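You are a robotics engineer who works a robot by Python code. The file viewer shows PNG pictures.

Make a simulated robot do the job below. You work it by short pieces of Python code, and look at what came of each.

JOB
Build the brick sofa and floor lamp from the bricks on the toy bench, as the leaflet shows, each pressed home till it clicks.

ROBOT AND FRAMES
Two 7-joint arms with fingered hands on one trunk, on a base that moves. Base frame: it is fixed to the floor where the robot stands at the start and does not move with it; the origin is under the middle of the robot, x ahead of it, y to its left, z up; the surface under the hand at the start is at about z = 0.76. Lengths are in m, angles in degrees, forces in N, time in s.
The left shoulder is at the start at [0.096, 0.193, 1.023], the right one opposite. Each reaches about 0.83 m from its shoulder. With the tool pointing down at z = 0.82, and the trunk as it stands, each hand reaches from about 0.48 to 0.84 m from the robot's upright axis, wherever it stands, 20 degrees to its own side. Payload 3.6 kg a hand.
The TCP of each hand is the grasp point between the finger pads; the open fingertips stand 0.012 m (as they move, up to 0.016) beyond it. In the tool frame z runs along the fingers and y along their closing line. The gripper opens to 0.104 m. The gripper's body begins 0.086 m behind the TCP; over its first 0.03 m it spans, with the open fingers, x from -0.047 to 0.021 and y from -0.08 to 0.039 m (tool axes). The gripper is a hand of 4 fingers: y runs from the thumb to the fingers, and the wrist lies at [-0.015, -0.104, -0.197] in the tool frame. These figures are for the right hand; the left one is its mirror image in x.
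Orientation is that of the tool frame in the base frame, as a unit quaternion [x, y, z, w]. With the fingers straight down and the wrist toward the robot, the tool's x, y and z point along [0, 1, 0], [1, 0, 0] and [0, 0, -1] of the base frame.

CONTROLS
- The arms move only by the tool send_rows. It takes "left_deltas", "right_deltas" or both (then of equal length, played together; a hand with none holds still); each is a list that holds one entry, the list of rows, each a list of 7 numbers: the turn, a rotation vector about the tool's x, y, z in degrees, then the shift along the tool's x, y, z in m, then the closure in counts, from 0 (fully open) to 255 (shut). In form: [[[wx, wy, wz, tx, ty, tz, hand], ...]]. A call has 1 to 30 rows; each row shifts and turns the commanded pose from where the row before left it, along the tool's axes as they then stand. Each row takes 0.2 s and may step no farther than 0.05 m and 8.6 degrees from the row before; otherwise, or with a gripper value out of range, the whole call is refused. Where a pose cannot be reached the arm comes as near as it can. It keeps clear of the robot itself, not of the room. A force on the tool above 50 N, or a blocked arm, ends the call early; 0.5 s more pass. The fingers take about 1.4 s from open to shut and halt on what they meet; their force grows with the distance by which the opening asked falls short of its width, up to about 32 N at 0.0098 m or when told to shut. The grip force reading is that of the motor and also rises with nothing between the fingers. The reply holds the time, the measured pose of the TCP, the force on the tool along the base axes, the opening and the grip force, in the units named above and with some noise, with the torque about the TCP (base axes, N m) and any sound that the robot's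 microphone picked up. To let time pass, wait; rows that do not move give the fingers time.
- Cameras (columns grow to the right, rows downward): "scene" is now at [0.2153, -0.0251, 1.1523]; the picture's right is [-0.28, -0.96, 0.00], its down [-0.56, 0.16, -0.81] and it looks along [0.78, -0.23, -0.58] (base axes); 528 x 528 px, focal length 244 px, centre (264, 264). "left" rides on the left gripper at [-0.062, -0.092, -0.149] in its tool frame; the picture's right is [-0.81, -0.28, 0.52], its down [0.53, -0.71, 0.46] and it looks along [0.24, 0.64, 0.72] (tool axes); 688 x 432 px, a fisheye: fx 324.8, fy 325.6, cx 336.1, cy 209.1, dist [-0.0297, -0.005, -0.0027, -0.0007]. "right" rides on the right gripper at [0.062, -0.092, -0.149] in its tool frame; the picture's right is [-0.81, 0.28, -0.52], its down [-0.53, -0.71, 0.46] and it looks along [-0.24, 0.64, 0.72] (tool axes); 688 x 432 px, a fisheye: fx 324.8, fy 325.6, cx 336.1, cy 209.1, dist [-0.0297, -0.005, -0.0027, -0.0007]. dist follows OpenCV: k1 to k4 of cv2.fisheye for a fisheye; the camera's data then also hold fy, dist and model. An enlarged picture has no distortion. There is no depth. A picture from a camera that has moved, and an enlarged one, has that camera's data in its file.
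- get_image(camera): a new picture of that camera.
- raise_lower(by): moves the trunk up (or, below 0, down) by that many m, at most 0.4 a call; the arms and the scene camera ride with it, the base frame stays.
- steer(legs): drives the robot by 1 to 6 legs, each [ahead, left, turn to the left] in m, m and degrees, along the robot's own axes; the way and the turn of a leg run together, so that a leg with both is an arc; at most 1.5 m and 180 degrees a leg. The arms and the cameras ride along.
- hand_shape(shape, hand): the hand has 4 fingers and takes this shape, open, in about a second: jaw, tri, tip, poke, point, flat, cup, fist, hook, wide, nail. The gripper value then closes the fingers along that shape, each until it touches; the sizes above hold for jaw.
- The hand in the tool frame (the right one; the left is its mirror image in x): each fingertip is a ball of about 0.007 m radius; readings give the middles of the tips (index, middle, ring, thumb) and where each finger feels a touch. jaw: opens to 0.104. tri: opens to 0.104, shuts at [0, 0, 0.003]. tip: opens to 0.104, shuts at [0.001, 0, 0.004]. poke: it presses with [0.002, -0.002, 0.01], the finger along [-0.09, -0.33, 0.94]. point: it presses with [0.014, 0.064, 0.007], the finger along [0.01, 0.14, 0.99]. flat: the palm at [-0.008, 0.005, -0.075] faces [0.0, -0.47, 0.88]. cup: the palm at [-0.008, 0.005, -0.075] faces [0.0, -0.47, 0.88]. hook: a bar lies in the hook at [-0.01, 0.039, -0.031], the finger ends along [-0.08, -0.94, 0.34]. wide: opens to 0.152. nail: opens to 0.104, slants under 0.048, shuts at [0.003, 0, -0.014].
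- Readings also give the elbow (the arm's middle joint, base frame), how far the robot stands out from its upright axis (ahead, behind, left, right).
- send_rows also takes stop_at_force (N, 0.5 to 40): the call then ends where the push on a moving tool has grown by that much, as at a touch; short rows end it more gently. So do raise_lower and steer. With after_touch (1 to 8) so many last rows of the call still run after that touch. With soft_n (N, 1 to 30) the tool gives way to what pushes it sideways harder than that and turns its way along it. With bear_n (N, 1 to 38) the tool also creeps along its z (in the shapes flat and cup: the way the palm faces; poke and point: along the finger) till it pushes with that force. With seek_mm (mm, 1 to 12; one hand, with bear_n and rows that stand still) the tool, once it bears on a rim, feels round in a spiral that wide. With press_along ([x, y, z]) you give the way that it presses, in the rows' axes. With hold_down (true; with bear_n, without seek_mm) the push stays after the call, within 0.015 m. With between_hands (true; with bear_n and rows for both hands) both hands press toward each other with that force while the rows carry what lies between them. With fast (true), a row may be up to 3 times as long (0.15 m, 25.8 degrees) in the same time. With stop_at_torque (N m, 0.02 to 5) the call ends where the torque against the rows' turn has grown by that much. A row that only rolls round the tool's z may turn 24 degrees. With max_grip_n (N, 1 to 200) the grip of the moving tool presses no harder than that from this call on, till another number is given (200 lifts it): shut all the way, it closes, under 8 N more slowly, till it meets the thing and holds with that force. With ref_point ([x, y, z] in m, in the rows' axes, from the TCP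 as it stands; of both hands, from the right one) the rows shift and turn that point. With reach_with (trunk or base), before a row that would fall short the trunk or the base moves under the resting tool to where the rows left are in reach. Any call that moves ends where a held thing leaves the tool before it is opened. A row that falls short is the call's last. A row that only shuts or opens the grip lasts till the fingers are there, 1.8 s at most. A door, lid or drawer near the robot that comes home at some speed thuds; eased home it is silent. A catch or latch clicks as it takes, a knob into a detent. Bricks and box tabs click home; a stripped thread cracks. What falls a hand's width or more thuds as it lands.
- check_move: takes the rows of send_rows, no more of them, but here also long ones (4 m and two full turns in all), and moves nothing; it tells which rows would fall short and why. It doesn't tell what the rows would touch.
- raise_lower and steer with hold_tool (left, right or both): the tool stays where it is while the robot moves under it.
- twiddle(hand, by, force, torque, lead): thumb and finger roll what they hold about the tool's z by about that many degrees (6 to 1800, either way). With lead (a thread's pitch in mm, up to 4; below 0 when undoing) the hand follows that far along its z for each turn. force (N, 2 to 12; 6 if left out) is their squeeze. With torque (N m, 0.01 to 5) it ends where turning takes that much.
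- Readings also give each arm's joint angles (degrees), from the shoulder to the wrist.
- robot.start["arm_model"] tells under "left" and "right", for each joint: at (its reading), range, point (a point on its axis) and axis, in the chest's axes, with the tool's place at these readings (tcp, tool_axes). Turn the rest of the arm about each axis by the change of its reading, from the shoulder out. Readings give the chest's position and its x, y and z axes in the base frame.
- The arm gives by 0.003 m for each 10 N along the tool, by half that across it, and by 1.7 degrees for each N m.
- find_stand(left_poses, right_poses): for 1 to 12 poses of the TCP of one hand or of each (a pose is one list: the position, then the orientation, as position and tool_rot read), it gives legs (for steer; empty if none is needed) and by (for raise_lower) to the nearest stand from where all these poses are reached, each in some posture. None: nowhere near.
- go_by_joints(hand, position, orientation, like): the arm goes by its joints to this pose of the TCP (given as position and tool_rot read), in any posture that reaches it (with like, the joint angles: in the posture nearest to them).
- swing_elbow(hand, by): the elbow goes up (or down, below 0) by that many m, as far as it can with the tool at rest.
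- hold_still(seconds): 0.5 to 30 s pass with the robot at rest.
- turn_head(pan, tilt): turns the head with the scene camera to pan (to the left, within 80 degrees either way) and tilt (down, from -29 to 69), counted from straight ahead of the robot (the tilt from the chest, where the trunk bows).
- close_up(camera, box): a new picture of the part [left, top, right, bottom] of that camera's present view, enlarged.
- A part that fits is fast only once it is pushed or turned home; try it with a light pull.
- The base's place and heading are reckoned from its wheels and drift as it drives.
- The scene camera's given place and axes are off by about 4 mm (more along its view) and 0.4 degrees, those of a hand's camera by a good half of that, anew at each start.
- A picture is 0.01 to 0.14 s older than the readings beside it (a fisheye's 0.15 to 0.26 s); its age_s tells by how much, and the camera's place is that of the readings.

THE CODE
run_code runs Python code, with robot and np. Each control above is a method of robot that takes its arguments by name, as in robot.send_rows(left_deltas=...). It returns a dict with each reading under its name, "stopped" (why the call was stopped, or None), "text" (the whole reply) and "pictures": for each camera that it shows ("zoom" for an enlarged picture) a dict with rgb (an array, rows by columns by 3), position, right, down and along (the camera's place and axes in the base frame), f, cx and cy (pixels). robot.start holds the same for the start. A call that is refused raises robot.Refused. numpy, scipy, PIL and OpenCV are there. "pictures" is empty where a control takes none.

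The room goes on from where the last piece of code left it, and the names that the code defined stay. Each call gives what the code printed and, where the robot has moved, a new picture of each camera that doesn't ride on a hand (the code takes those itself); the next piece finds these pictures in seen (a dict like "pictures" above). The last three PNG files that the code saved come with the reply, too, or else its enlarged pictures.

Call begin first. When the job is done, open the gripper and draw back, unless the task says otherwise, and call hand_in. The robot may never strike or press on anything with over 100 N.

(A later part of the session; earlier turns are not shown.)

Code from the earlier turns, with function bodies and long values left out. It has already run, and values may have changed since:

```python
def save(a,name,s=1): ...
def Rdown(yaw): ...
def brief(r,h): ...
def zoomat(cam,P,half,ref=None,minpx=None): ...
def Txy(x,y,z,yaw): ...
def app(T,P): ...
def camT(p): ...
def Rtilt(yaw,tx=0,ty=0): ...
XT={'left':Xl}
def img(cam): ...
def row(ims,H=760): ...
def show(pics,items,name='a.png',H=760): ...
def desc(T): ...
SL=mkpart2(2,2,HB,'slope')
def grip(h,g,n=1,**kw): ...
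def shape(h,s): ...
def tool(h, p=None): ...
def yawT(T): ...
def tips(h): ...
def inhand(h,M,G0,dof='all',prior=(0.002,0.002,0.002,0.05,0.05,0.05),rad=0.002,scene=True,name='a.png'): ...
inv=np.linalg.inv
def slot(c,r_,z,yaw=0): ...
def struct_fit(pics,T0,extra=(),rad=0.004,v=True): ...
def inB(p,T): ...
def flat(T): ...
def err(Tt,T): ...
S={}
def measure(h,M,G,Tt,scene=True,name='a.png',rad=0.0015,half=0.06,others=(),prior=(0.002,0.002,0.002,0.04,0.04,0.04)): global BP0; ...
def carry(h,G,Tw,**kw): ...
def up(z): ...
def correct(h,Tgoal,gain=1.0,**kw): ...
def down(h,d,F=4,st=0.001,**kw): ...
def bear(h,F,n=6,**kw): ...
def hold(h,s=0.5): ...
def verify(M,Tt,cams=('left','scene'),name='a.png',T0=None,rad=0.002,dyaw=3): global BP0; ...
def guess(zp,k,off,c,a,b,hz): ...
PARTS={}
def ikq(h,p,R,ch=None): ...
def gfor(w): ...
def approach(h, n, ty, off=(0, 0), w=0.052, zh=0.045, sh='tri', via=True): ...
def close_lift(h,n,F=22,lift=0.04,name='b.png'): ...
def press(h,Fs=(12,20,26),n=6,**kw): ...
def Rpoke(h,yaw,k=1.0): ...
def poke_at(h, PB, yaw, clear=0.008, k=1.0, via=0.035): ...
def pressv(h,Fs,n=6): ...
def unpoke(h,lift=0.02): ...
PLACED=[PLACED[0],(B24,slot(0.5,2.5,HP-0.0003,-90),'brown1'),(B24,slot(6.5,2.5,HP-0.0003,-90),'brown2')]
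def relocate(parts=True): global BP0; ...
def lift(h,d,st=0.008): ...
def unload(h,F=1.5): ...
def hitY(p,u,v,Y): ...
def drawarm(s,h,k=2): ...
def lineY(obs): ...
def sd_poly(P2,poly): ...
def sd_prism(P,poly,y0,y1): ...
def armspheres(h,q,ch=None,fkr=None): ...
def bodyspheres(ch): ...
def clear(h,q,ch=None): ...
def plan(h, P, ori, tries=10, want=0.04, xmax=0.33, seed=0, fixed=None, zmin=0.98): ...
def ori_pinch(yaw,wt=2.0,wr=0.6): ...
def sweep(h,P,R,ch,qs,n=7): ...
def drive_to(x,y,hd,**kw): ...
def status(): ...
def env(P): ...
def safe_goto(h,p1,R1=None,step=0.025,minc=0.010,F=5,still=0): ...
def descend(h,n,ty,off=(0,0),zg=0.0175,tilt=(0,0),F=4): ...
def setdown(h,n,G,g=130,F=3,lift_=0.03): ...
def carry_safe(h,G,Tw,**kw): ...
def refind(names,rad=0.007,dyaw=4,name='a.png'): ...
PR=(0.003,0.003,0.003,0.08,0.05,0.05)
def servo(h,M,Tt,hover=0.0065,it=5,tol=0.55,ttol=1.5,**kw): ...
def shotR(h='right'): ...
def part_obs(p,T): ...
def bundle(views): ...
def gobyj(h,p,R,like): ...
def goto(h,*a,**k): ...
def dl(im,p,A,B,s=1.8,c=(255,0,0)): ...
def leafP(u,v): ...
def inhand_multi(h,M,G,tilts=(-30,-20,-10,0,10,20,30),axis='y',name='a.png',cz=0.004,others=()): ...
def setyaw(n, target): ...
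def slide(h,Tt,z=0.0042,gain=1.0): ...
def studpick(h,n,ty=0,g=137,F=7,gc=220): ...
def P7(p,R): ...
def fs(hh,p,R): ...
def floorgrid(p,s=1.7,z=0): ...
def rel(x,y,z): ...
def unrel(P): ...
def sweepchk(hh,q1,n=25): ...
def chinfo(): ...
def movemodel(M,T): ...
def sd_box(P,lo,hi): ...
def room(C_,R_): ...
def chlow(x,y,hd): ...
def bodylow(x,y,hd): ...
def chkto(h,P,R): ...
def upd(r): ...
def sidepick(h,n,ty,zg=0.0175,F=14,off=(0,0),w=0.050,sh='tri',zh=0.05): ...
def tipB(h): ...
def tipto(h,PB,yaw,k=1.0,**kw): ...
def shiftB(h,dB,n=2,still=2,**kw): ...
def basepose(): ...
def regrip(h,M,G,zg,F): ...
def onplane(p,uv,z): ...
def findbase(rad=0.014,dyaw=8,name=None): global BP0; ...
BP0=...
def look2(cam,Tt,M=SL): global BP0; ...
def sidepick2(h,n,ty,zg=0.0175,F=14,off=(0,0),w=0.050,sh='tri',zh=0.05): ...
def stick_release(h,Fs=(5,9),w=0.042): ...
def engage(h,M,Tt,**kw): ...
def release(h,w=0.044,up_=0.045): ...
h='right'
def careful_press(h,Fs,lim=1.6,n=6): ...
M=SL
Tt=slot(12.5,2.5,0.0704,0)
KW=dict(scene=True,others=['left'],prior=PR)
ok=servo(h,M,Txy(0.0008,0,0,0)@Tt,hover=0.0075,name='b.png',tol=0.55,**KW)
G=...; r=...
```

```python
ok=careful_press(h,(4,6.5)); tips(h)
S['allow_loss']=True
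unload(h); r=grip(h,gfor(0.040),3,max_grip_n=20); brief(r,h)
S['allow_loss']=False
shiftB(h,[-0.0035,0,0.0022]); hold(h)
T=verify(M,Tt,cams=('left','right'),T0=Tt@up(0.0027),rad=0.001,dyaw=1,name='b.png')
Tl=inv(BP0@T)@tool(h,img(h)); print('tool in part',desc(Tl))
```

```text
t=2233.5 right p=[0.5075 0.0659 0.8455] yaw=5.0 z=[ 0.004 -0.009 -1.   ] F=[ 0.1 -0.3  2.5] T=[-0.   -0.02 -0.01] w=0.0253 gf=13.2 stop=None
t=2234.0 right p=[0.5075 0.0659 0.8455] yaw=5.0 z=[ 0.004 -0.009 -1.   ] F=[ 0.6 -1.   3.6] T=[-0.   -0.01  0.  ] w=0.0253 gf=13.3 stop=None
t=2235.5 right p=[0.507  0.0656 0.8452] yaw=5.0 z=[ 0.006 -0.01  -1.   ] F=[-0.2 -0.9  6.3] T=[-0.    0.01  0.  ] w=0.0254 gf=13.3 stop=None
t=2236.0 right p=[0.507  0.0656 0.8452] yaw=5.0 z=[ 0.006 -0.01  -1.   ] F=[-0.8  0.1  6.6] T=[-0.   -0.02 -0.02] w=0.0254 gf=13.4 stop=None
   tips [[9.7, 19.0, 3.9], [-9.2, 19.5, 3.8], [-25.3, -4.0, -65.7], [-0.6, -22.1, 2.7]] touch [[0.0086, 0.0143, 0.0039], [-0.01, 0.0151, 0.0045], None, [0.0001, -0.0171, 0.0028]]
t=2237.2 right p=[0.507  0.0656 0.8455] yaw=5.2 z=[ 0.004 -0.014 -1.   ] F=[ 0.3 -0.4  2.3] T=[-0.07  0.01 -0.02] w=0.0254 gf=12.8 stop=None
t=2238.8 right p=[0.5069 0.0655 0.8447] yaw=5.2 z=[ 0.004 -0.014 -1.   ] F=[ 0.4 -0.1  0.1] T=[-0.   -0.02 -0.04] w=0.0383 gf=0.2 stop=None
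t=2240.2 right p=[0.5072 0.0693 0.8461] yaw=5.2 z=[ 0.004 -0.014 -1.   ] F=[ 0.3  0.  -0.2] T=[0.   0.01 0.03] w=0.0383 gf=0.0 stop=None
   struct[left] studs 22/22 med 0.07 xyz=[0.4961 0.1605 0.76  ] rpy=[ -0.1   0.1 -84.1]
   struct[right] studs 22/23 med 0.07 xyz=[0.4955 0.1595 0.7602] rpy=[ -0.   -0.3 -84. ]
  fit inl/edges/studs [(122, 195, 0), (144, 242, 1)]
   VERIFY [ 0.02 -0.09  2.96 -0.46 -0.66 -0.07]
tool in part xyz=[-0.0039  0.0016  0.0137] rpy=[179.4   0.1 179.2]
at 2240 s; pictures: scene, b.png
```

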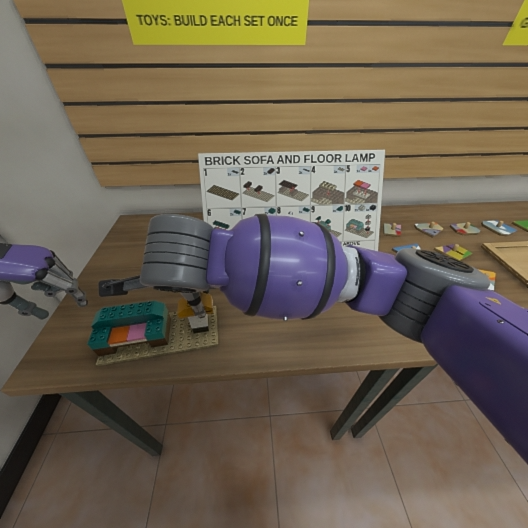

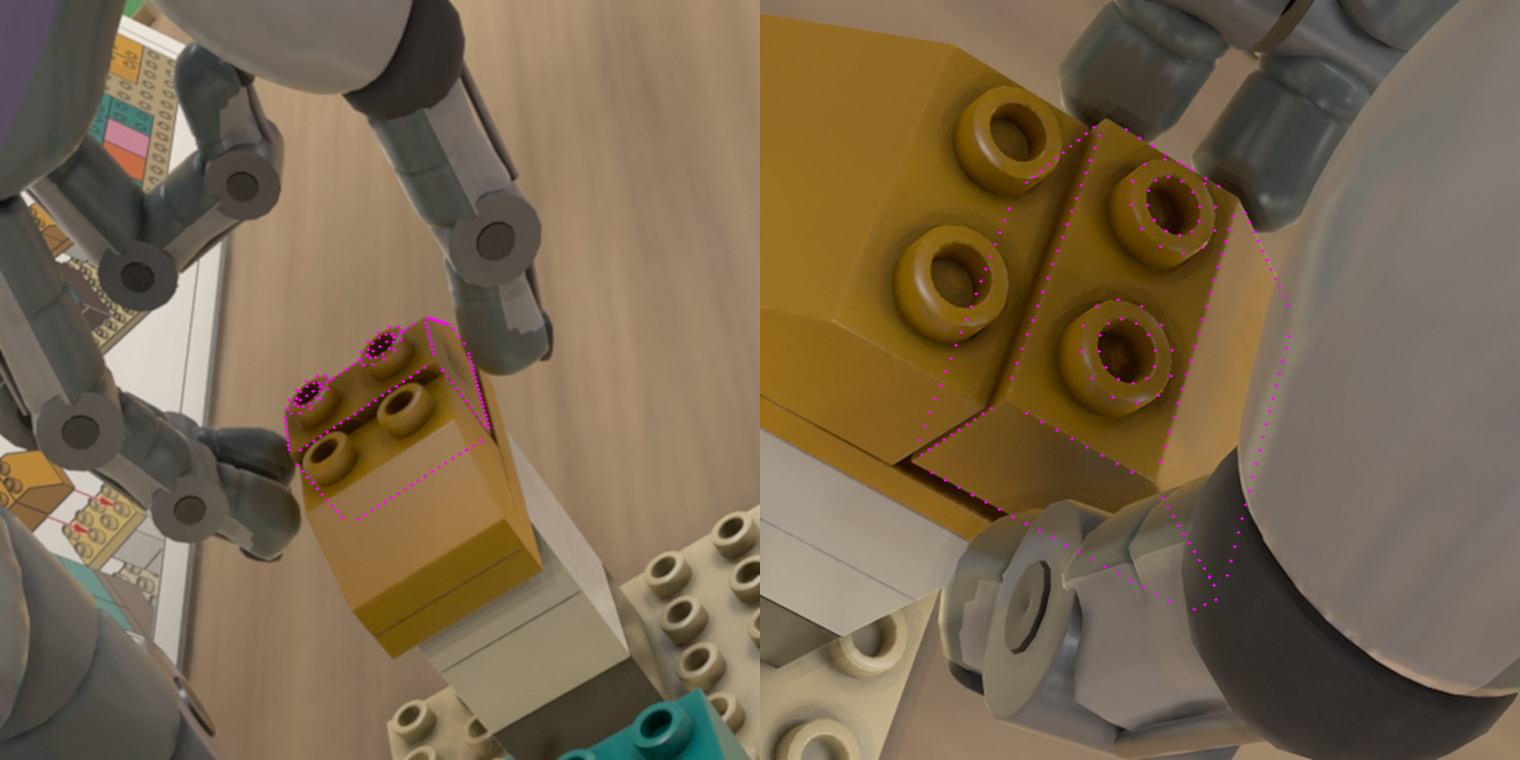

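```python
shiftB(h,[0.0005,-0.0012,0]); 
r=grip(h,255,3,max_grip_n=7); brief(r,h); r=grip(h,255,2,max_grip_n=24); brief(r,h); tips(h)
T=verify(M,Tt,cams=('left','right'),T0=Tt@up(0.0028),rad=0.001,dyaw=1,name=None)
e=err(Tt,T)
if np.hypot(e[0],e[1])<0.7 and e[2]<3.8 and np.hypot(e[3],e[4])<3:
    ok=careful_press(h,(5,8,11,13,15)); tips(h); print(ok)
    T=verify(M,Tt,cams=('left','right'),T0=Tt@up(0 if ok else 0.0015),rad=0.001,dyaw=1)
else: show(S['pics'],[(M,T)],'a.png')
```

```text
t=2242.7 right p=[0.5051 0.0672 0.8473] yaw=5.2 z=[ 0.004 -0.014 -1.   ] F=[-1.   0.4  0. ] T=[ 0.03  0.01 -0.01] w=0.0258 gf=7.5 stop=None
t=2243.4 right p=[0.5053 0.0671 0.8473] yaw=5.2 z=[ 0.004 -0.014 -1.   ] F=[0.8 0.4 0.4] T=[-0.01  0.   -0.02] w=0.0232 gf=24.2 stop=None
   tips [[9.1, 18.5, 4.3], [-8.5, 20.0, 4.3], [-25.5, -4.6, -64.8], [0.4, -20.5, 3.1]] touch [[0.0092, 0.0146, 0.0043], [-0.0093, 0.0151, 0.0039], None, [-0.0005, -0.0169, 0.0024]]
   struct[left] studs 22/22 med 0.06 xyz=[0.4961 0.1597 0.7604] rpy=[ -0.1  -0.1 -84.1]
   struct[right] studs 23/24 med 0.07 xyz=[0.4973 0.1605 0.759 ] rpy=[  0.   -0.4 -84. ]
  fit inl/edges/studs [(95, 195, 0), (140, 242, 2)]
   VERIFY [-0.03 -0.11  2.97 -0.38 -0.66 -0.18]
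t=2244.9 right p=[0.5054 0.0671 0.8463] yaw=5.1 z=[ 0.003 -0.011 -1.   ] F=[-0.4 -0.4  3.8] T=[-0.    0.01 -0.04] w=0.0232 gf=24.1 stop=None
t=2245.4 right p=[0.5053 0.0672 0.8463] yaw=5.1 z=[ 0.003 -0.011 -1.   ] F=[-1.2 -0.2  4.3] T=[-0.03  0.03 -0.05] w=0.0232 gf=24.1 stop=None
t=2246.8 right p=[0.5061 0.069  0.8455] yaw=5.1 z=[ 0.006 -0.01  -1.   ] F=[-0.9 -0.7  7.8] T=[-0.04  0.06  0.  ] w=0.0232 gf=23.7 stop=None
t=2247.3 right p=[0.5061 0.0691 0.8455] yaw=5.1 z=[ 0.006 -0.01  -1.   ] F=[-1.6 -0.9  8.2] T=[-0.02  0.01  0.  ] w=0.0232 gf=24.2 stop=None
t=2248.2 right p=[0.5059 0.0691 0.8455] yaw=5.2 z=[ 0.008 -0.009 -1.   ] F=[ 1.3 -1.1  6.9] T=[ 0.    0.01 -0.03] w=0.0232 gf=23.8 stop=None
t=2249.6 right p=[0.5062 0.0681 0.8465] yaw=5.2 z=[ 0.011 -0.009 -1.   ] F=[ 0.2 -1.2 11.4] T=[-0.04 -0.04  0.  ] w=0.0232 gf=24.0 stop=None
t=2250.1 right p=[0.5062 0.0681 0.8465] yaw=5.2 z=[ 0.011 -0.009 -1.   ] F=[ 1.5 -1.7 11.1] T=[ 0.    0.   -0.02] w=0.0232 gf=24.4 stop=None
t=2251.0 right p=[0.5064 0.068  0.8463] yaw=5.2 z=[ 0.009 -0.008 -1.   ] F=[ 0.  -0.3 10.7] T=[-0.04 -0.02 -0.05] w=0.0233 gf=23.5 stop=None
t=2252.4 right p=[0.5067 0.0679 0.8415] yaw=5.2 z=[ 0.009 -0.008 -1.   ] F=[-1.  -0.5 11.4] T=[ 0.01  0.03 -0.02] w=0.0233 gf=23.9 stop=None
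   > heard: click
   tips [[9.1, 18.5, 4.3], [-8.5, 20.0, 4.3], [-25.5, -4.3, -66.7], [-1.0, -21.4, 3.3]] touch [[0.008, 0.0156, 0.0049], [-0.009, 0.0153, 0.0034], None, [-0.0007, -0.0163, 0.003]]
True
   struct[left] studs 22/22 med 0.06 xyz=[0.496  0.1603 0.7601] rpy=[ -0.    0.  -84.1]
   struct[right] studs 23/24 med 0.07 xyz=[0.4973 0.1581 0.7596] rpy=[  0.1  -0.3 -84.1]
  fit inl/edges/studs [(95, 195, 0), (103, 242, 2)]
   VERIFY [-0.21  0.38 -0.54  0.37  0.34 -0.04]
at 2252 s; pictures: scene, a.png
```

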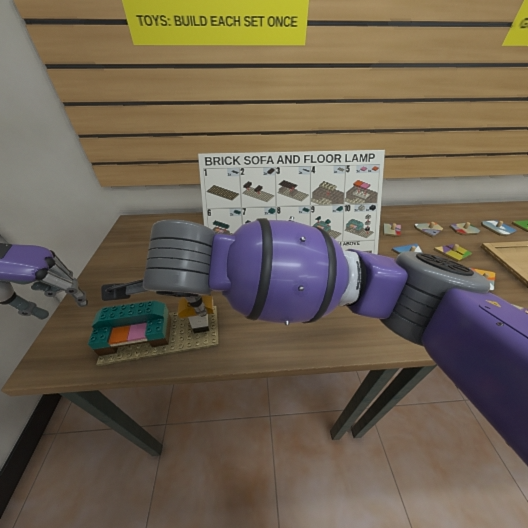

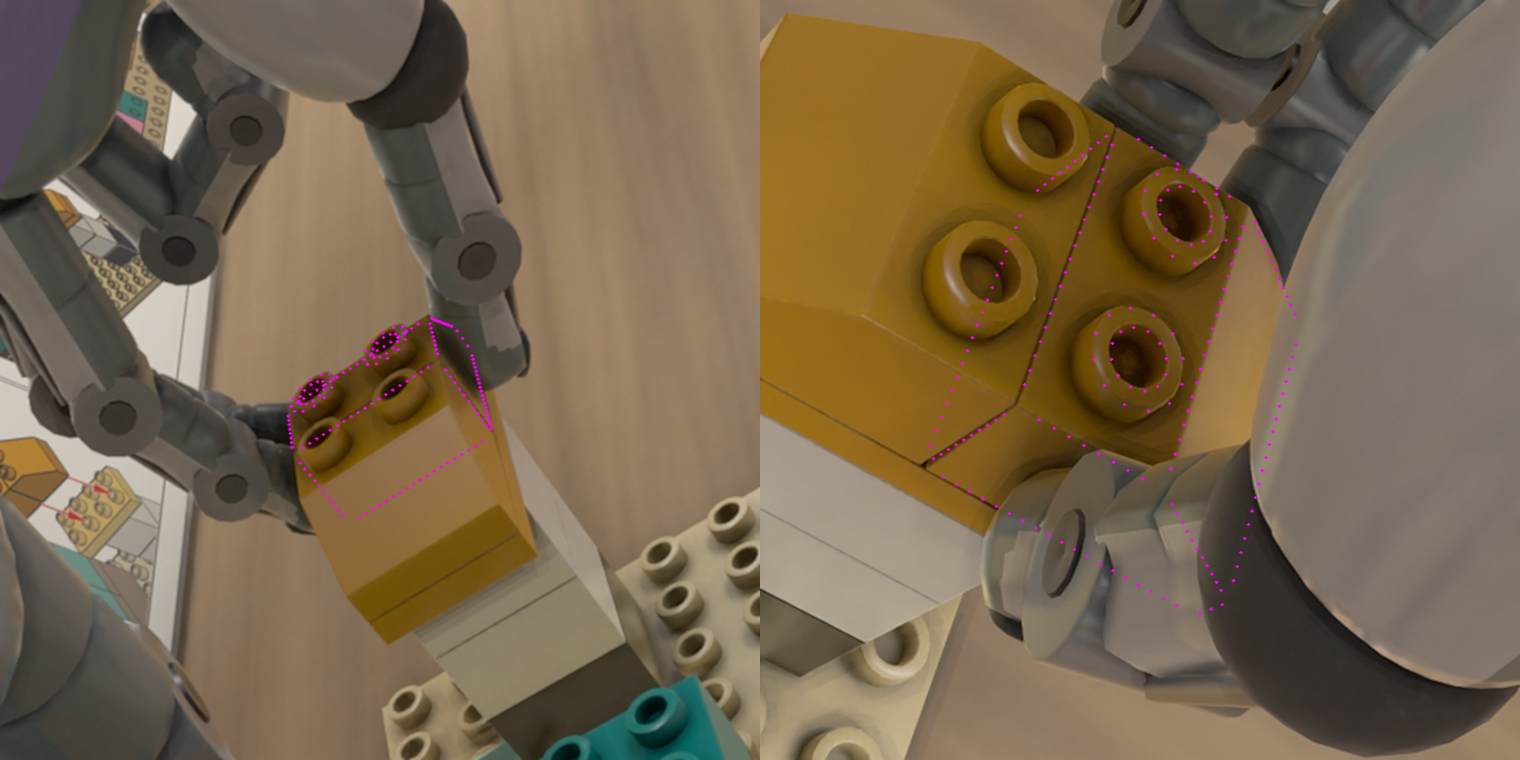

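```python
release(h)
ok=safe_goto(h,[0.49,-0.06,0.90],Rdown(40),step=0.04); assert ok
ok=safe_goto(h,[0.46,-0.13,0.85],Rtilt(78,-8,0),step=0.04); assert ok
shape(h,'tip'); grip(h,140,2)
findbase()
T=verify(M,Tt,cams=('right','scene'),rad=0.001,dyaw=1,name='b.png')
PLACED.append((SL,Tt,'amber2')); PARTS.pop('amber2'); print(PARTS.keys())
ims=[zoomat(c,app(BP0,[x,0,0.04]),s)['rgb'] for c,x,s in (('left',-0.03,0.11),('right',0.04,0.10))]
save(row(ims,850),'a.png')
save(zoomat('scene',app(BP0,[0,0,0.035]),0.135)['rgb'],'c.png',1.9)
```

```text
t=2253.6 right p=[0.5052 0.0681 0.8426] yaw=5.2 z=[ 0.004 -0.014 -1.   ] F=[0.1 0.4 2.1] T=[ 0.04 -0.01  0.03] w=0.0229 gf=24.4 stop=None
t=2255.4 right p=[0.5056 0.0671 0.8413] yaw=5.2 z=[ 0.002 -0.013 -1.   ] F=[ 0.3  0.7 -0.3] T=[0. 0. 0.] w=0.0439 gf=0.1 stop=None
t=2256.6 right p=[0.506  0.0671 0.8552] yaw=5.2 z=[ 0.002 -0.013 -1.   ] F=[-1.  -0.6 -0.3] T=[0.02 0.01 0.  ] w=0.0439 gf=0.0 stop=None
t=2258.3 right p=[0.5052 0.0664 0.8998] yaw=5.2 z=[ 0.002 -0.013 -1.   ] F=[ 0.3 -0.2 -0.3] T=[ 0.01  0.   -0.01] w=0.0439 gf=0.1 stop=None
t=2265.6 right p=[ 0.4891 -0.0587  0.8989] yaw=39.8 z=[-0.002  0.    -1.   ] F=[ 0.9  0.5 -0.1] T=[-0.01  0.02 -0.02] w=0.0439 gf=0.1 stop=None
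   worst (0.128, 'fing', 'leaf') q [108.4, 43.1, -70.6, 122.6, 63.4, -73.7, 37.7]
t=2271.9 right p=[ 0.46   -0.1306  0.8517] yaw=78.1 z=[ 0.026  0.136 -0.99 ] F=[0.2 0.1 0.8] T=[ 0.04 -0.    0.01] w=0.0439 gf=0.1 stop=None
   worst (0.124, 'fing', 'table') q [96.1, 60.4, -67.2, 115.5, 100.3, -54.9, -32.7]
   struct[scene] studs 46/47 med 0.10 xyz=[0.4956 0.1589 0.7598] rpy=[ -0.   -0.1 -84.2]
   base moved xyz=[-0.001  -0.0016  0.    ] rpy=[ 0.   0.  -0.1]  now xyz=[0.4956 0.1589 0.7597] rpy=[  0.    0.  -84.2]
   struct[right] studs 62/63 med 0.09 xyz=[0.495  0.1602 0.759 ] rpy=[  0.1  -0.1 -83.9]
   struct[scene] studs 57/57 med 0.08 xyz=[0.4956 0.1589 0.7598] rpy=[  0.   -0.1 -84.2]
  fit inl/edges/studs [(149, 229, 2), (96, 197, 2)]
   VERIFY [ 0.08  0.13  0.02 -0.08 -1.73 -0.33]
dict_keys([])
at 2275 s; pictures: scene, b.png, a.png, c.png
```

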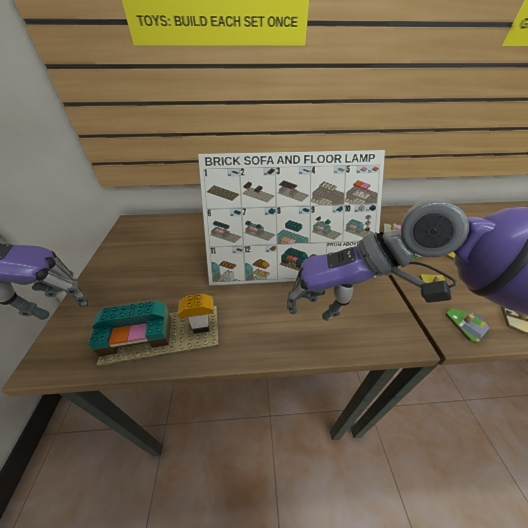

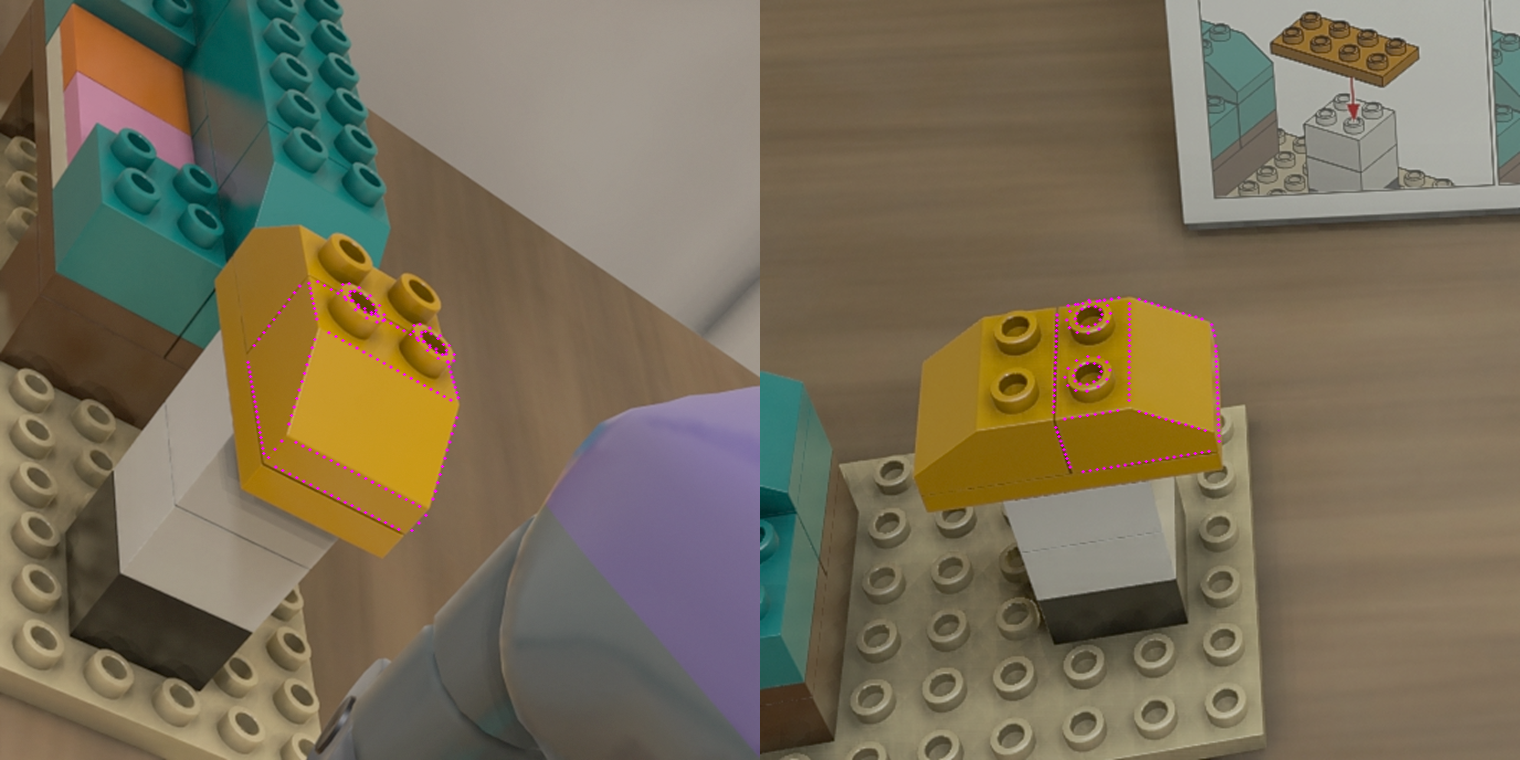

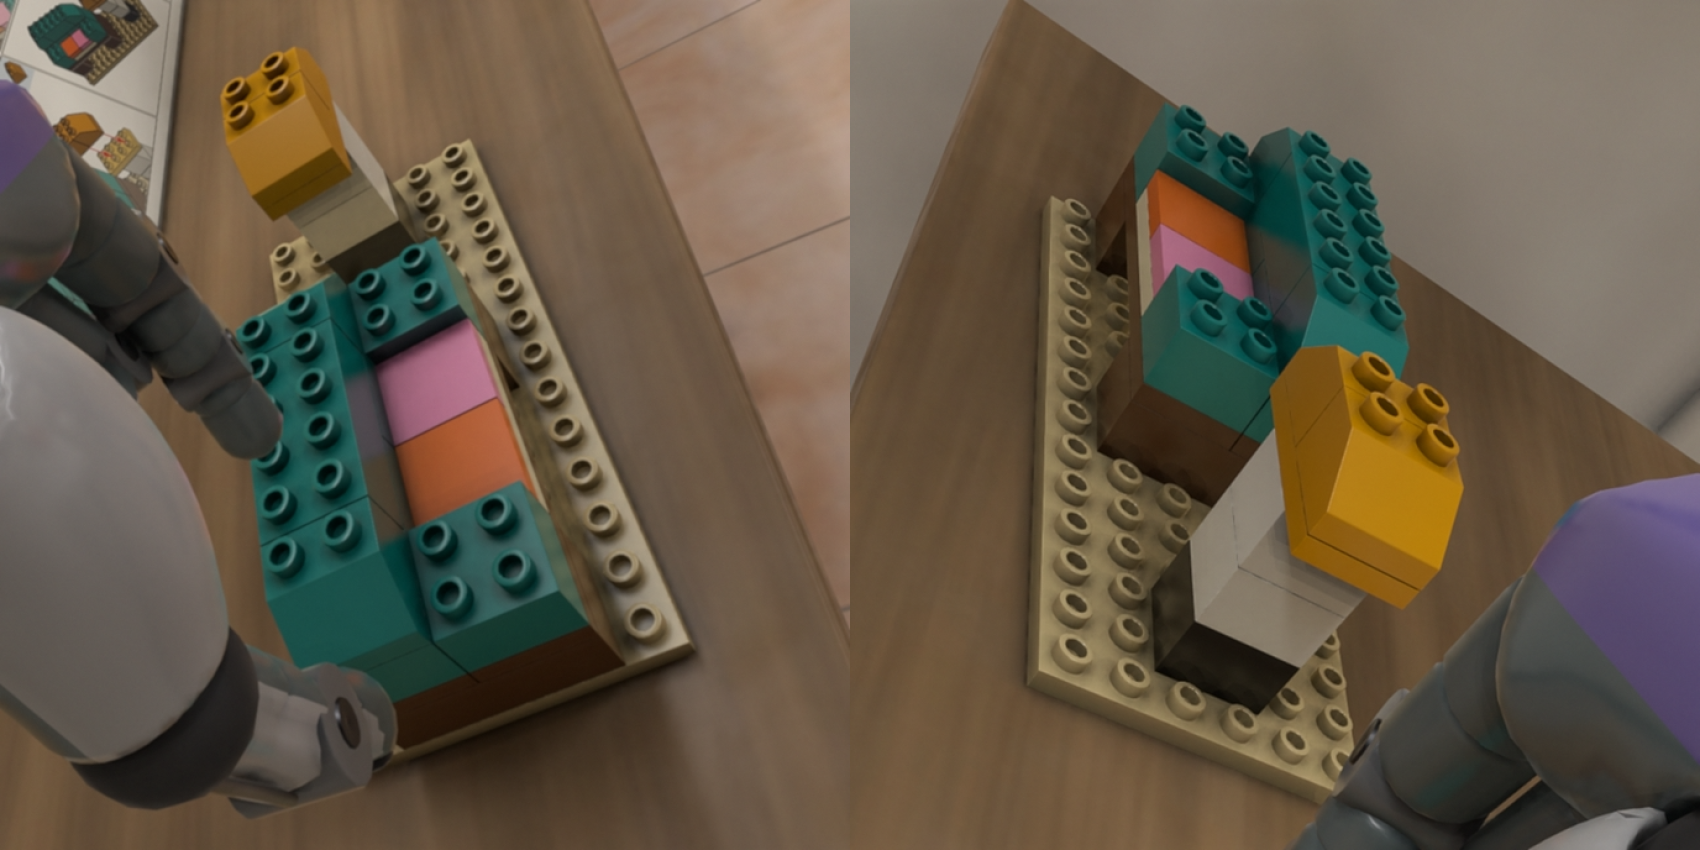

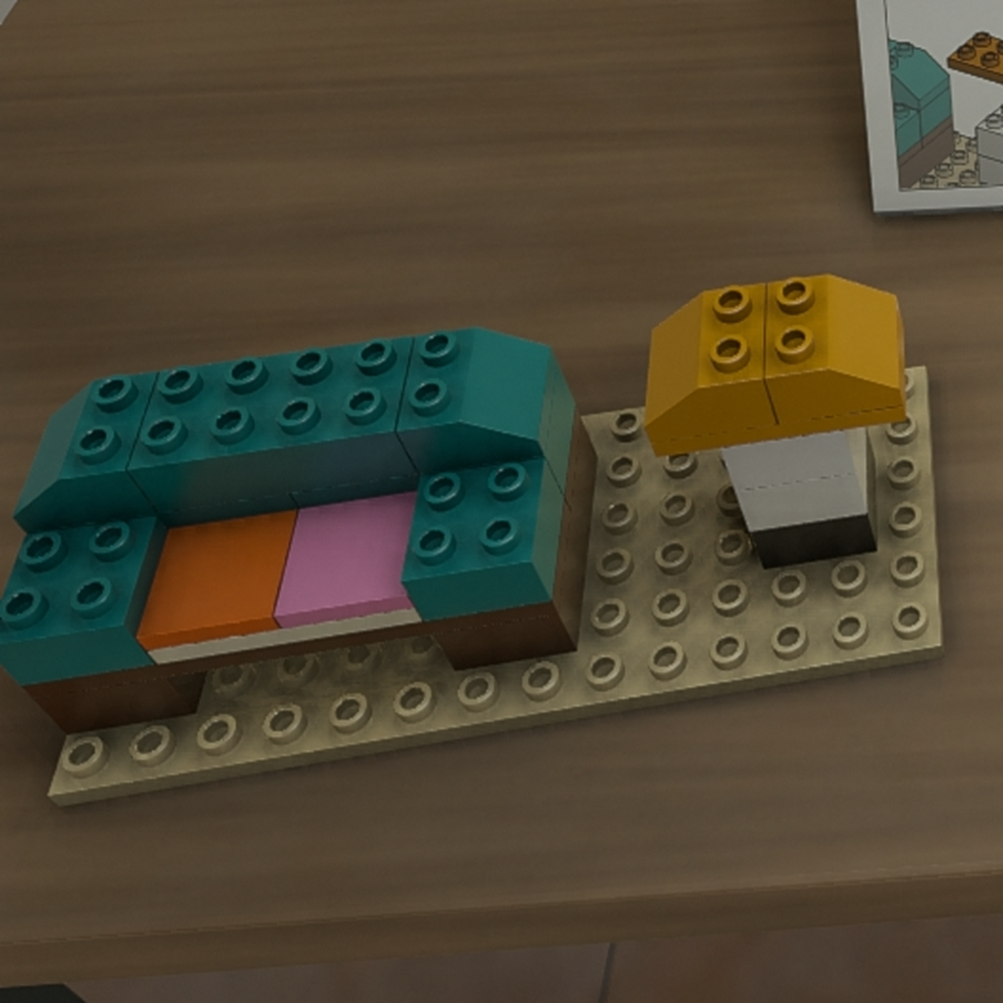

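```python
za=zoomat('right',app(BP0,[0.112,0,0.0704]),0.022,minpx=30); zb=zoomat('left',app(BP0,[0.048,0,0.0704]),0.022,minpx=30)
save(row([za['rgb'],zb['rgb']],850),'a.png')
zc=zoomat('scene',app(BP0,[0.08,-0.016,0.066]),0.04,minpx=20); save(zc['rgb'],'b.png',1.8)
```

```text
at 2275 s; pictures: a.png, b.png
```

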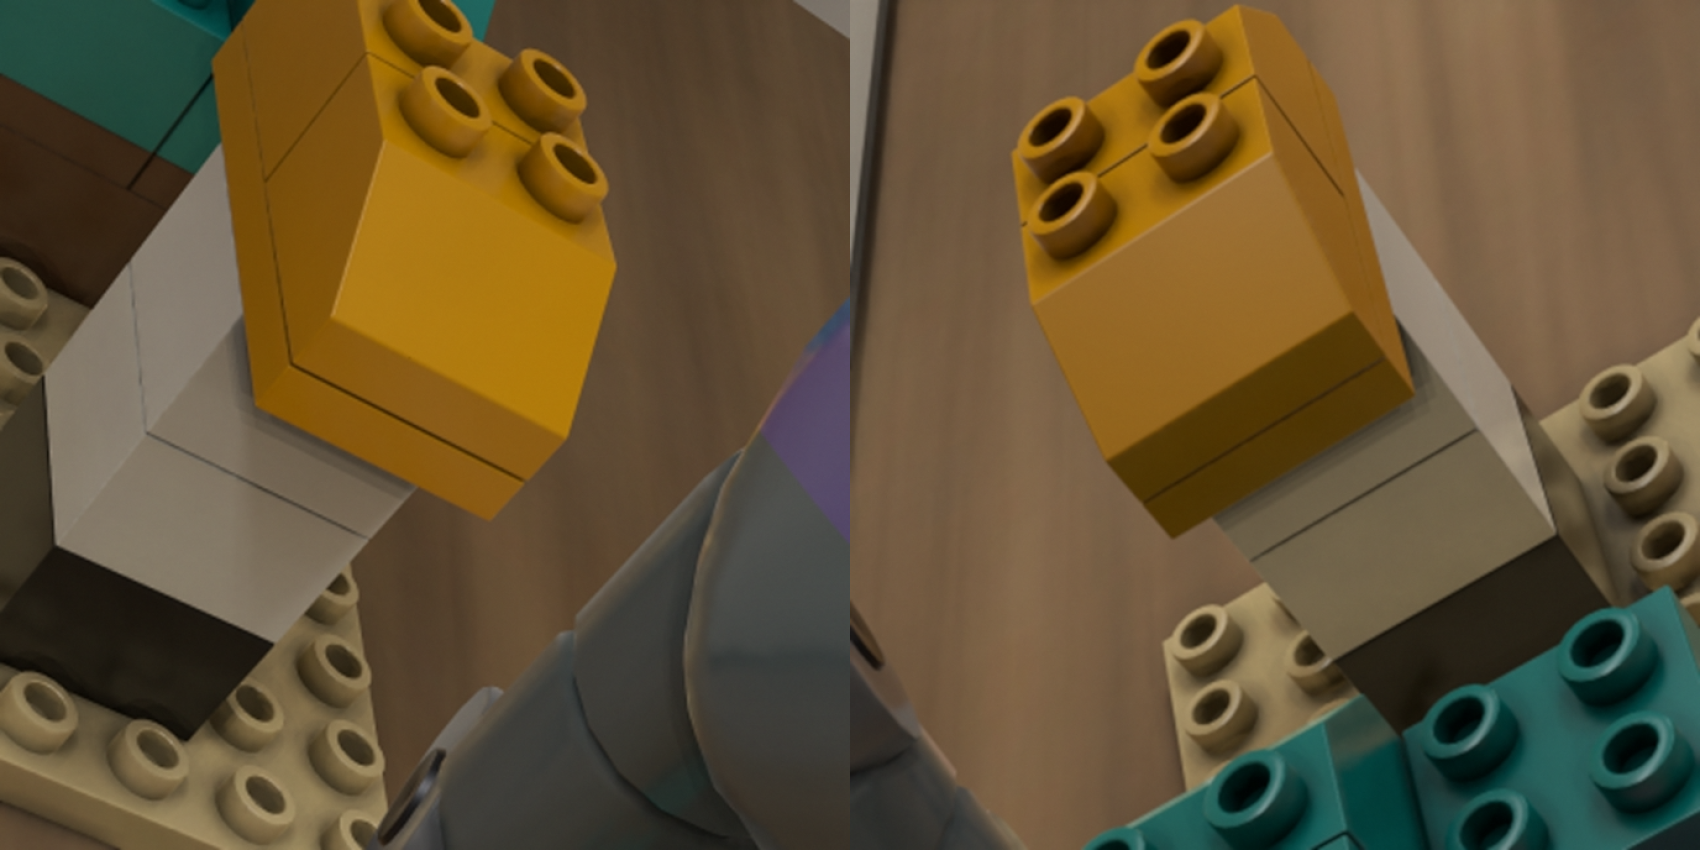

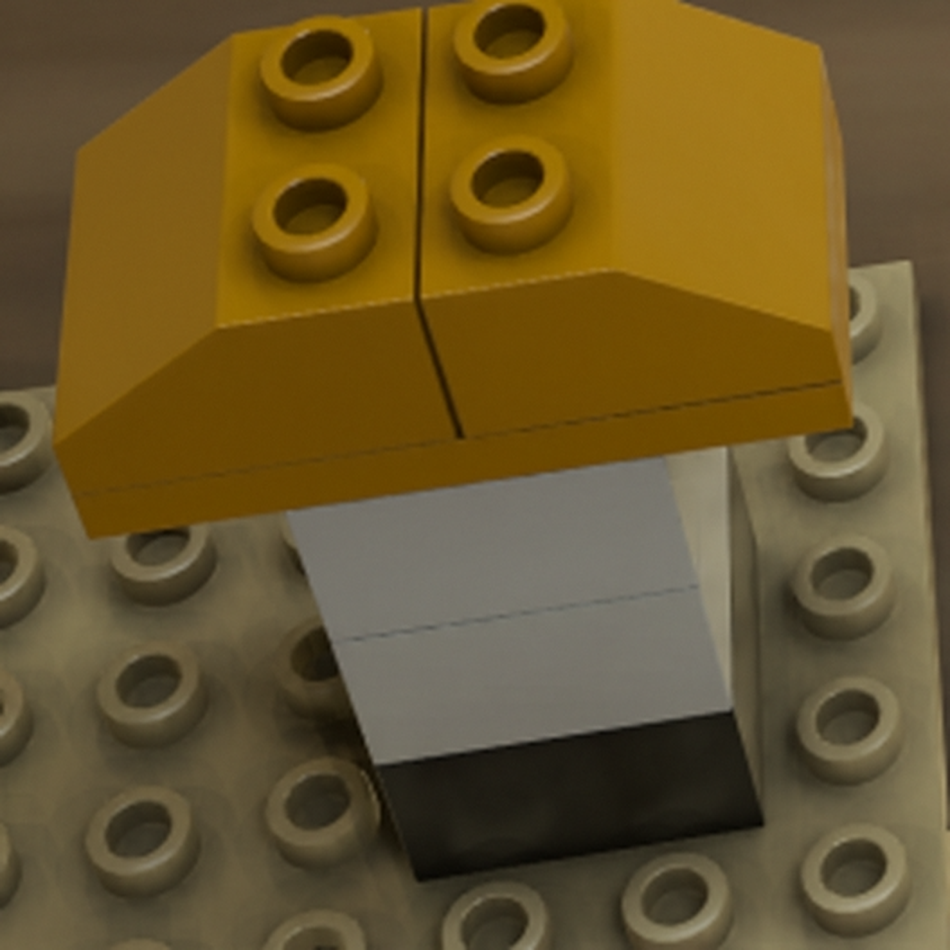

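```python
h='right'
ok=safe_goto(h,[0.49,-0.06,0.90],Rdown(40),step=0.04); assert ok
shape(h,'tri'); grip(h,gfor(0.044),2,max_grip_n=20)
P=app(BP0@Tt,[-0.0015,0,0]); yw=yawT(BP0)+90
ok=safe_goto(h,P+[0,0,0.06],Rdown(yw),step=0.04); assert ok
r=goto(h,P+[0,0,0.042],Rdown(yw),step=0.006,still=2,stop_at_force=3)
def tool_in_part(Tt):
    p=img(h); z1=zoomat(h,app(BP0@Tt,[0,0,0.01]),0.03,p); z2=zoomat(h,app(BP0,[0.05,0,0.03]),0.08,p)
    Tb=struct_fit([z1,z2],BP0); Tl=inv(Tb@Tt)@camT(p)@inv(XT[h]); print('tool in part',desc(Tl)); return Tl,z1,Tb
Tl,z1,Tb=tool_in_part(Tt)
d=np.array([-0.0015,0.0003,0.030])-Tl[:3,3]; shiftB(h,d,n=3,stop_at_force=3)
r=down(h,0.016,2.5,0.002); hold(h)
Tl,z1,Tb=tool_in_part(Tt)
d=np.array([-0.0015,0.0003,0.0132])-Tl[:3,3]; shiftB(h,d*0.8,n=2,stop_at_force=3)
Tl,z1,Tb=tool_in_part(Tt); show([z1,zoomat('left',app(BP0@Tt,[0,0,0.01]),0.04)],[],'a.png')
```

```text
t=2281.4 right p=[ 0.4893 -0.0597  0.8993] yaw=39.9 z=[ 0.006 -0.001 -1.   ] F=[-0.3 -0.6  0.1] T=[-0.03 -0.01 -0.03] w=0.0446 gf=0.0 stop=None
   worst (0.132, 'fing', 'table') q [108.8, 43.3, -71.2, 122.7, 63.2, -73.2, 37.8]
t=2291.6 right p=[0.5043 0.0644 0.8897] yaw=5.9 z=[-0.006 -0.006 -1.   ] F=[ 0.4 -0.6  0. ] T=[0.02 0.03 0.02] w=0.0442 gf=0.0 stop=None
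   worst (0.121, 'fing', 'leaf') q [111.3, 11.0, -77.5, 107.2, 44.1, -99.3, 80.3]
t=2292.9 right p=[0.5057 0.0641 0.8719] yaw=6.0 z=[ 0.007  0.008 -1.   ] F=[-0.5 -0.3  0.2] T=[ 0.    0.   -0.05] w=0.0442 gf=0.0 stop=None
   struct[right] studs 35/39 med 0.09 xyz=[0.4976 0.1597 0.759 ] rpy=[  0.2  -0.3 -84.1]
tool in part xyz=[-0.0002 -0.0005  0.0417] rpy=[ 179.6   -0.5 -179.9]
t=2296.1 right p=[0.5058 0.0655 0.8433] yaw=6.0 z=[ 0.007  0.008 -1.   ] F=[0.5 0.  0.2] T=[ 0.   -0.01  0.02] w=0.0442 gf=0.1 stop=None
t=2296.6 right p=[0.5059 0.0655 0.8435] yaw=6.0 z=[ 0.007  0.008 -1.   ] F=[ 0.3 -0.3 -0.6] T=[0.02 0.02 0.02] w=0.0442 gf=0.1 stop=None
   struct[right] studs 29/33 med 0.10 xyz=[0.4982 0.1604 0.7596] rpy=[  0.   -0.3 -84. ]
tool in part xyz=[-0.0016 -0.0001  0.0139] rpy=[ 179.6   -0.5 -180. ]
   struct[right] studs 30/34 med 0.10 xyz=[0.4958 0.1599 0.7587] rpy=[ -0.   -0.2 -84.1]
tool in part xyz=[-0.0014  0.001   0.0131] rpy=[ 179.6   -0.5 -180. ]
at 2298 s; pictures: scene, a.png
```

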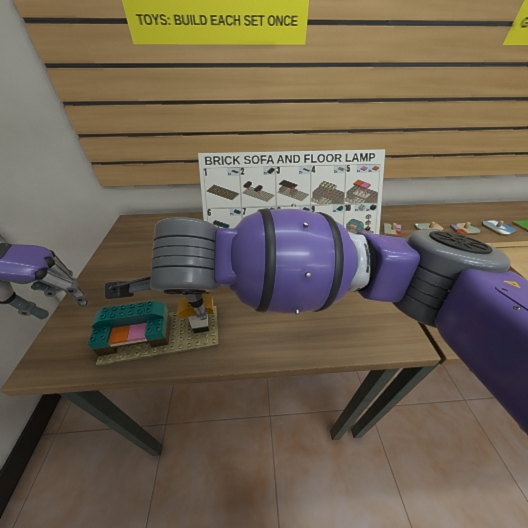

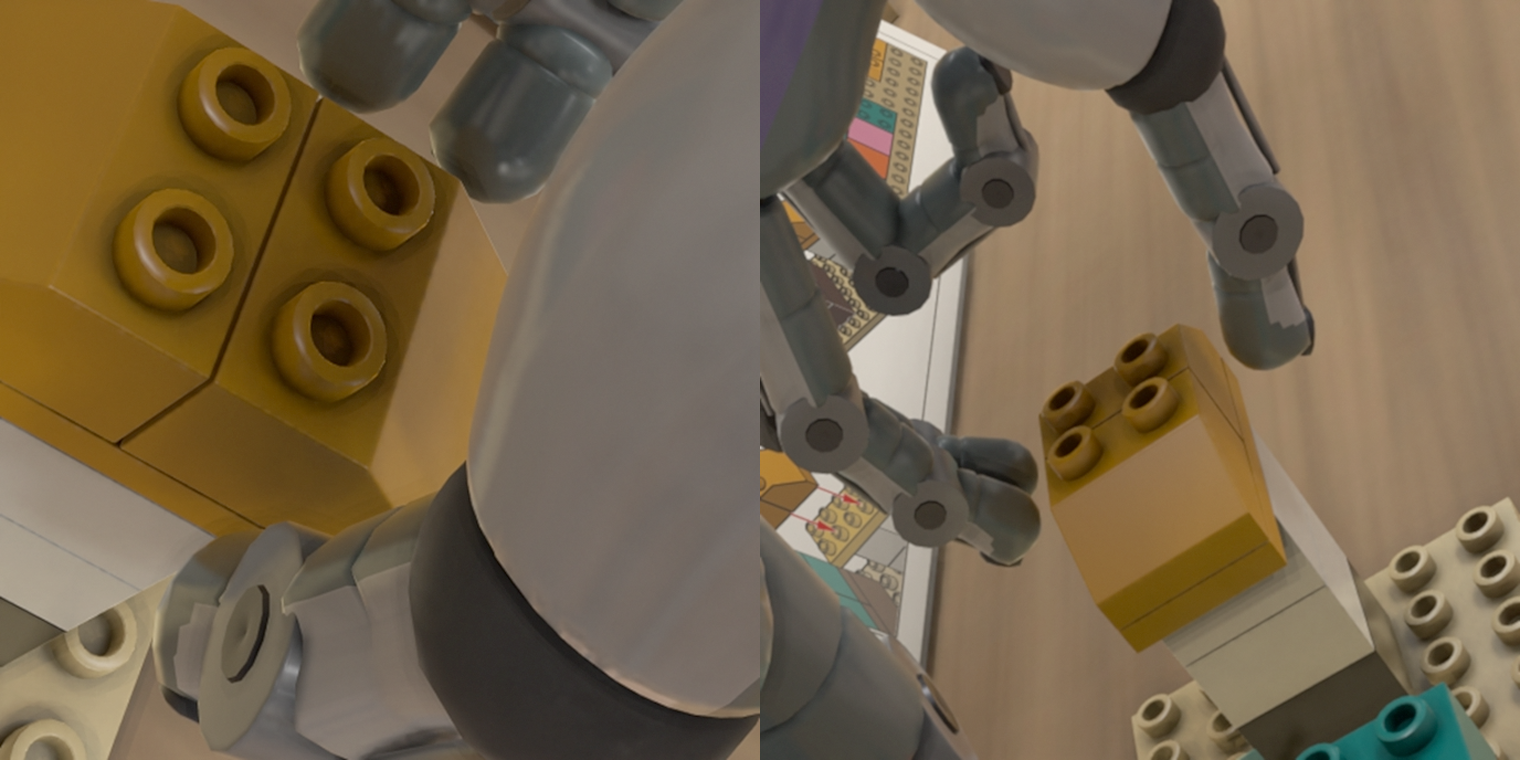

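```python
r=grip(h,255,3,max_grip_n=7); r=grip(h,255,2,max_grip_n=24); brief(r,h); tips(h)
ok=careful_press(h,(5,9,12,14,16)); tips(h); print(ok)
release(h)
ok=safe_goto(h,[0.49,-0.06,0.90],Rdown(40),step=0.04); assert ok
ok=safe_goto(h,[0.46,-0.13,0.85],Rtilt(78,-8,0),step=0.04); assert ok
shape(h,'tip'); grip(h,140,2)
findbase()
za=zoomat('right',app(BP0,[0.112,0,0.0704]),0.022,minpx=30); zb=zoomat('left',app(BP0,[0.048,0,0.0704]),0.022,minpx=30)
save(row([za['rgb'],zb['rgb']],850),'a.png')
zc=zoomat('scene',app(BP0,[0.08,-0.016,0.066]),0.04,minpx=20); save(zc['rgb'],'b.png',1.8)
```

```text
t=2300.1 right p=[0.5075 0.0657 0.8441] yaw=6.0 z=[ 0.007  0.008 -1.   ] F=[ 0.5 -0.5  1.2] T=[ 0.02 -0.   -0.03] w=0.024 gf=23.4 stop=None
   tips [[9.5, 17.9, 4.2], [-9.7, 17.7, 3.0], [-25.0, -5.4, -64.8], [0.2, -22.7, 2.5]] touch [[0.0094, 0.0135, 0.0037], [-0.0083, 0.0129, 0.003], None, [0.0005, -0.0177, 0.0028]]
t=2301.5 right p=[0.5076 0.0658 0.8438] yaw=5.9 z=[ 0.009  0.008 -1.   ] F=[-0.7 -2.   5.3] T=[ 0.02  0.02 -0.02] w=0.0235 gf=23.5 stop=None
t=2302.0 right p=[0.5076 0.0658 0.8438] yaw=6.0 z=[ 0.009  0.009 -1.   ] F=[-1.6 -0.8  5.8] T=[ 0.02 -0.    0.02] w=0.0235 gf=24.2 stop=None
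t=2302.9 right p=[0.5074 0.0658 0.8437] yaw=6.0 z=[ 0.009  0.009 -1.   ] F=[ 1.6 -0.8  6. ] T=[ 0.02 -0.    0.  ] w=0.0235 gf=23.8 stop=None
t=2304.6 right p=[0.5078 0.0669 0.8428] yaw=5.9 z=[ 0.011  0.008 -1.   ] F=[-0.9 -1.8  9.9] T=[-0.01  0.02  0.02] w=0.0241 gf=24.4 stop=None
t=2305.1 right p=[0.5078 0.067  0.8428] yaw=5.9 z=[ 0.011  0.008 -1.   ] F=[ 0.1 -0.3  9.2] T=[0.04 0.06 0.05] w=0.0241 gf=23.8 stop=None
t=2306.4 right p=[0.5078 0.0671 0.8424] yaw=5.9 z=[ 0.013  0.007 -1.   ] F=[ 0.5 -2.2 12.9] T=[0.01 0.04 0.02] w=0.024 gf=24.2 stop=None
t=2306.9 right p=[0.5078 0.0671 0.8424] yaw=5.9 z=[ 0.013  0.007 -1.   ] F=[-0.4 -2.  12.4] T=[0.01 0.04 0.06] w=0.024 gf=24.1 stop=None
t=2307.8 right p=[0.5078 0.0671 0.8424] yaw=5.9 z=[ 0.013  0.007 -1.   ] F=[ 0.2 -2.1 13.2] T=[0.02 0.01 0.05] w=0.024 gf=23.8 stop=None
t=2309.2 right p=[0.5077 0.0669 0.8423] yaw=5.9 z=[ 0.015  0.01  -1.   ] F=[ 0.9  0.1 14.6] T=[0.02 0.03 0.02] w=0.024 gf=23.8 stop=None
t=2309.7 right p=[0.5077 0.0669 0.8423] yaw=5.9 z=[ 0.015  0.01  -1.   ] F=[-0.1 -0.4 14.4] T=[-0.02  0.06  0.04] w=0.024 gf=24.1 stop=None
t=2311.1 right p=[0.5074 0.0671 0.8423] yaw=5.9 z=[ 0.015  0.01  -1.   ] F=[-1.4 -2.2 15.8] T=[-0.    0.08  0.01] w=0.0239 gf=23.5 stop=None
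t=2311.6 right p=[0.5074 0.0671 0.8423] yaw=5.9 z=[ 0.015  0.01  -1.   ] F=[-1.8 -1.6 16.4] T=[0.02 0.05 0.04] w=0.0239 gf=24.1 stop=None
t=2312.5 right p=[0.5072 0.0669 0.8424] yaw=5.9 z=[ 0.015  0.01  -1.   ] F=[ 0.1  0.  14.3] T=[-0.02  0.04  0.04] w=0.0239 gf=24.6 stop=None
   tips [[8.6, 16.8, 3.9], [-8.5, 17.0, 3.0], [-24.9, -4.7, -64.7], [0.0, -23.2, 1.8]] touch [[0.0087, 0.0121, 0.004], [-0.0094, 0.0129, 0.0025], None, [-0.0004, -0.0187, 0.0025]]
False
t=2313.7 right p=[0.5055 0.0658 0.8437] yaw=6.0 z=[ 0.007  0.005 -1.   ] F=[-0.7  0.1  2.6] T=[-0.   -0.02  0.1 ] w=0.0237 gf=23.8 stop=None
t=2315.3 right p=[0.5064 0.0662 0.8422] yaw=6.0 z=[ 0.007  0.005 -1.   ] F=[-0.5  0.1 -0.1] T=[-0.01 -0.   -0.03] w=0.0443 gf=0.1 stop=None
t=2316.5 right p=[0.5056 0.0654 0.8539] yaw=6.0 z=[ 0.007  0.005 -1.   ] F=[ 0.3  0.8 -0.6] T=[-0.05 -0.01 -0.03] w=0.0443 gf=0.0 stop=None
t=2318.1 right p=[0.5054 0.0666 0.9001] yaw=6.0 z=[ 0.007  0.005 -1.   ] F=[-0.   0.1  0.4] T=[-0.03 -0.01 -0.01] w=0.0443 gf=0.1 stop=None
t=2325.5 right p=[ 0.4905 -0.0601  0.899 ] yaw=40.4 z=[ 0.003  0.003 -1.   ] F=[ 0.4  0.6 -0.2] T=[ 0.02  0.02 -0.05] w=0.0443 gf=0.1 stop=None
   worst (0.127, 'fing', 'leaf') q [107.9, 43.2, -70.0, 122.5, 63.4, -73.5, 36.8]
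t=2331.8 right p=[ 0.4623 -0.1295  0.8497] yaw=78.1 z=[ 0.033  0.131 -0.991] F=[-0.3 -0.1  0. ] T=[-0.    0.01  0.02] w=0.0443 gf=0.0 stop=None
   worst (0.123, 'fing', 'table') q [95.9, 60.3, -66.8, 115.8, 99.5, -55.0, -32.2]
   struct[scene] studs 47/49 med 0.10 xyz=[0.4946 0.1585 0.7598] rpy=[  0.   -0.1 -84.8]
   base moved xyz=[ 0.0003 -0.0011  0.    ] rpy=[ 0.   0.  -0.5]  now xyz=[0.4946 0.1585 0.7597] rpy=[  0.    0.  -84.8]
at 2335 s; pictures: scene, a.png, b.png
```

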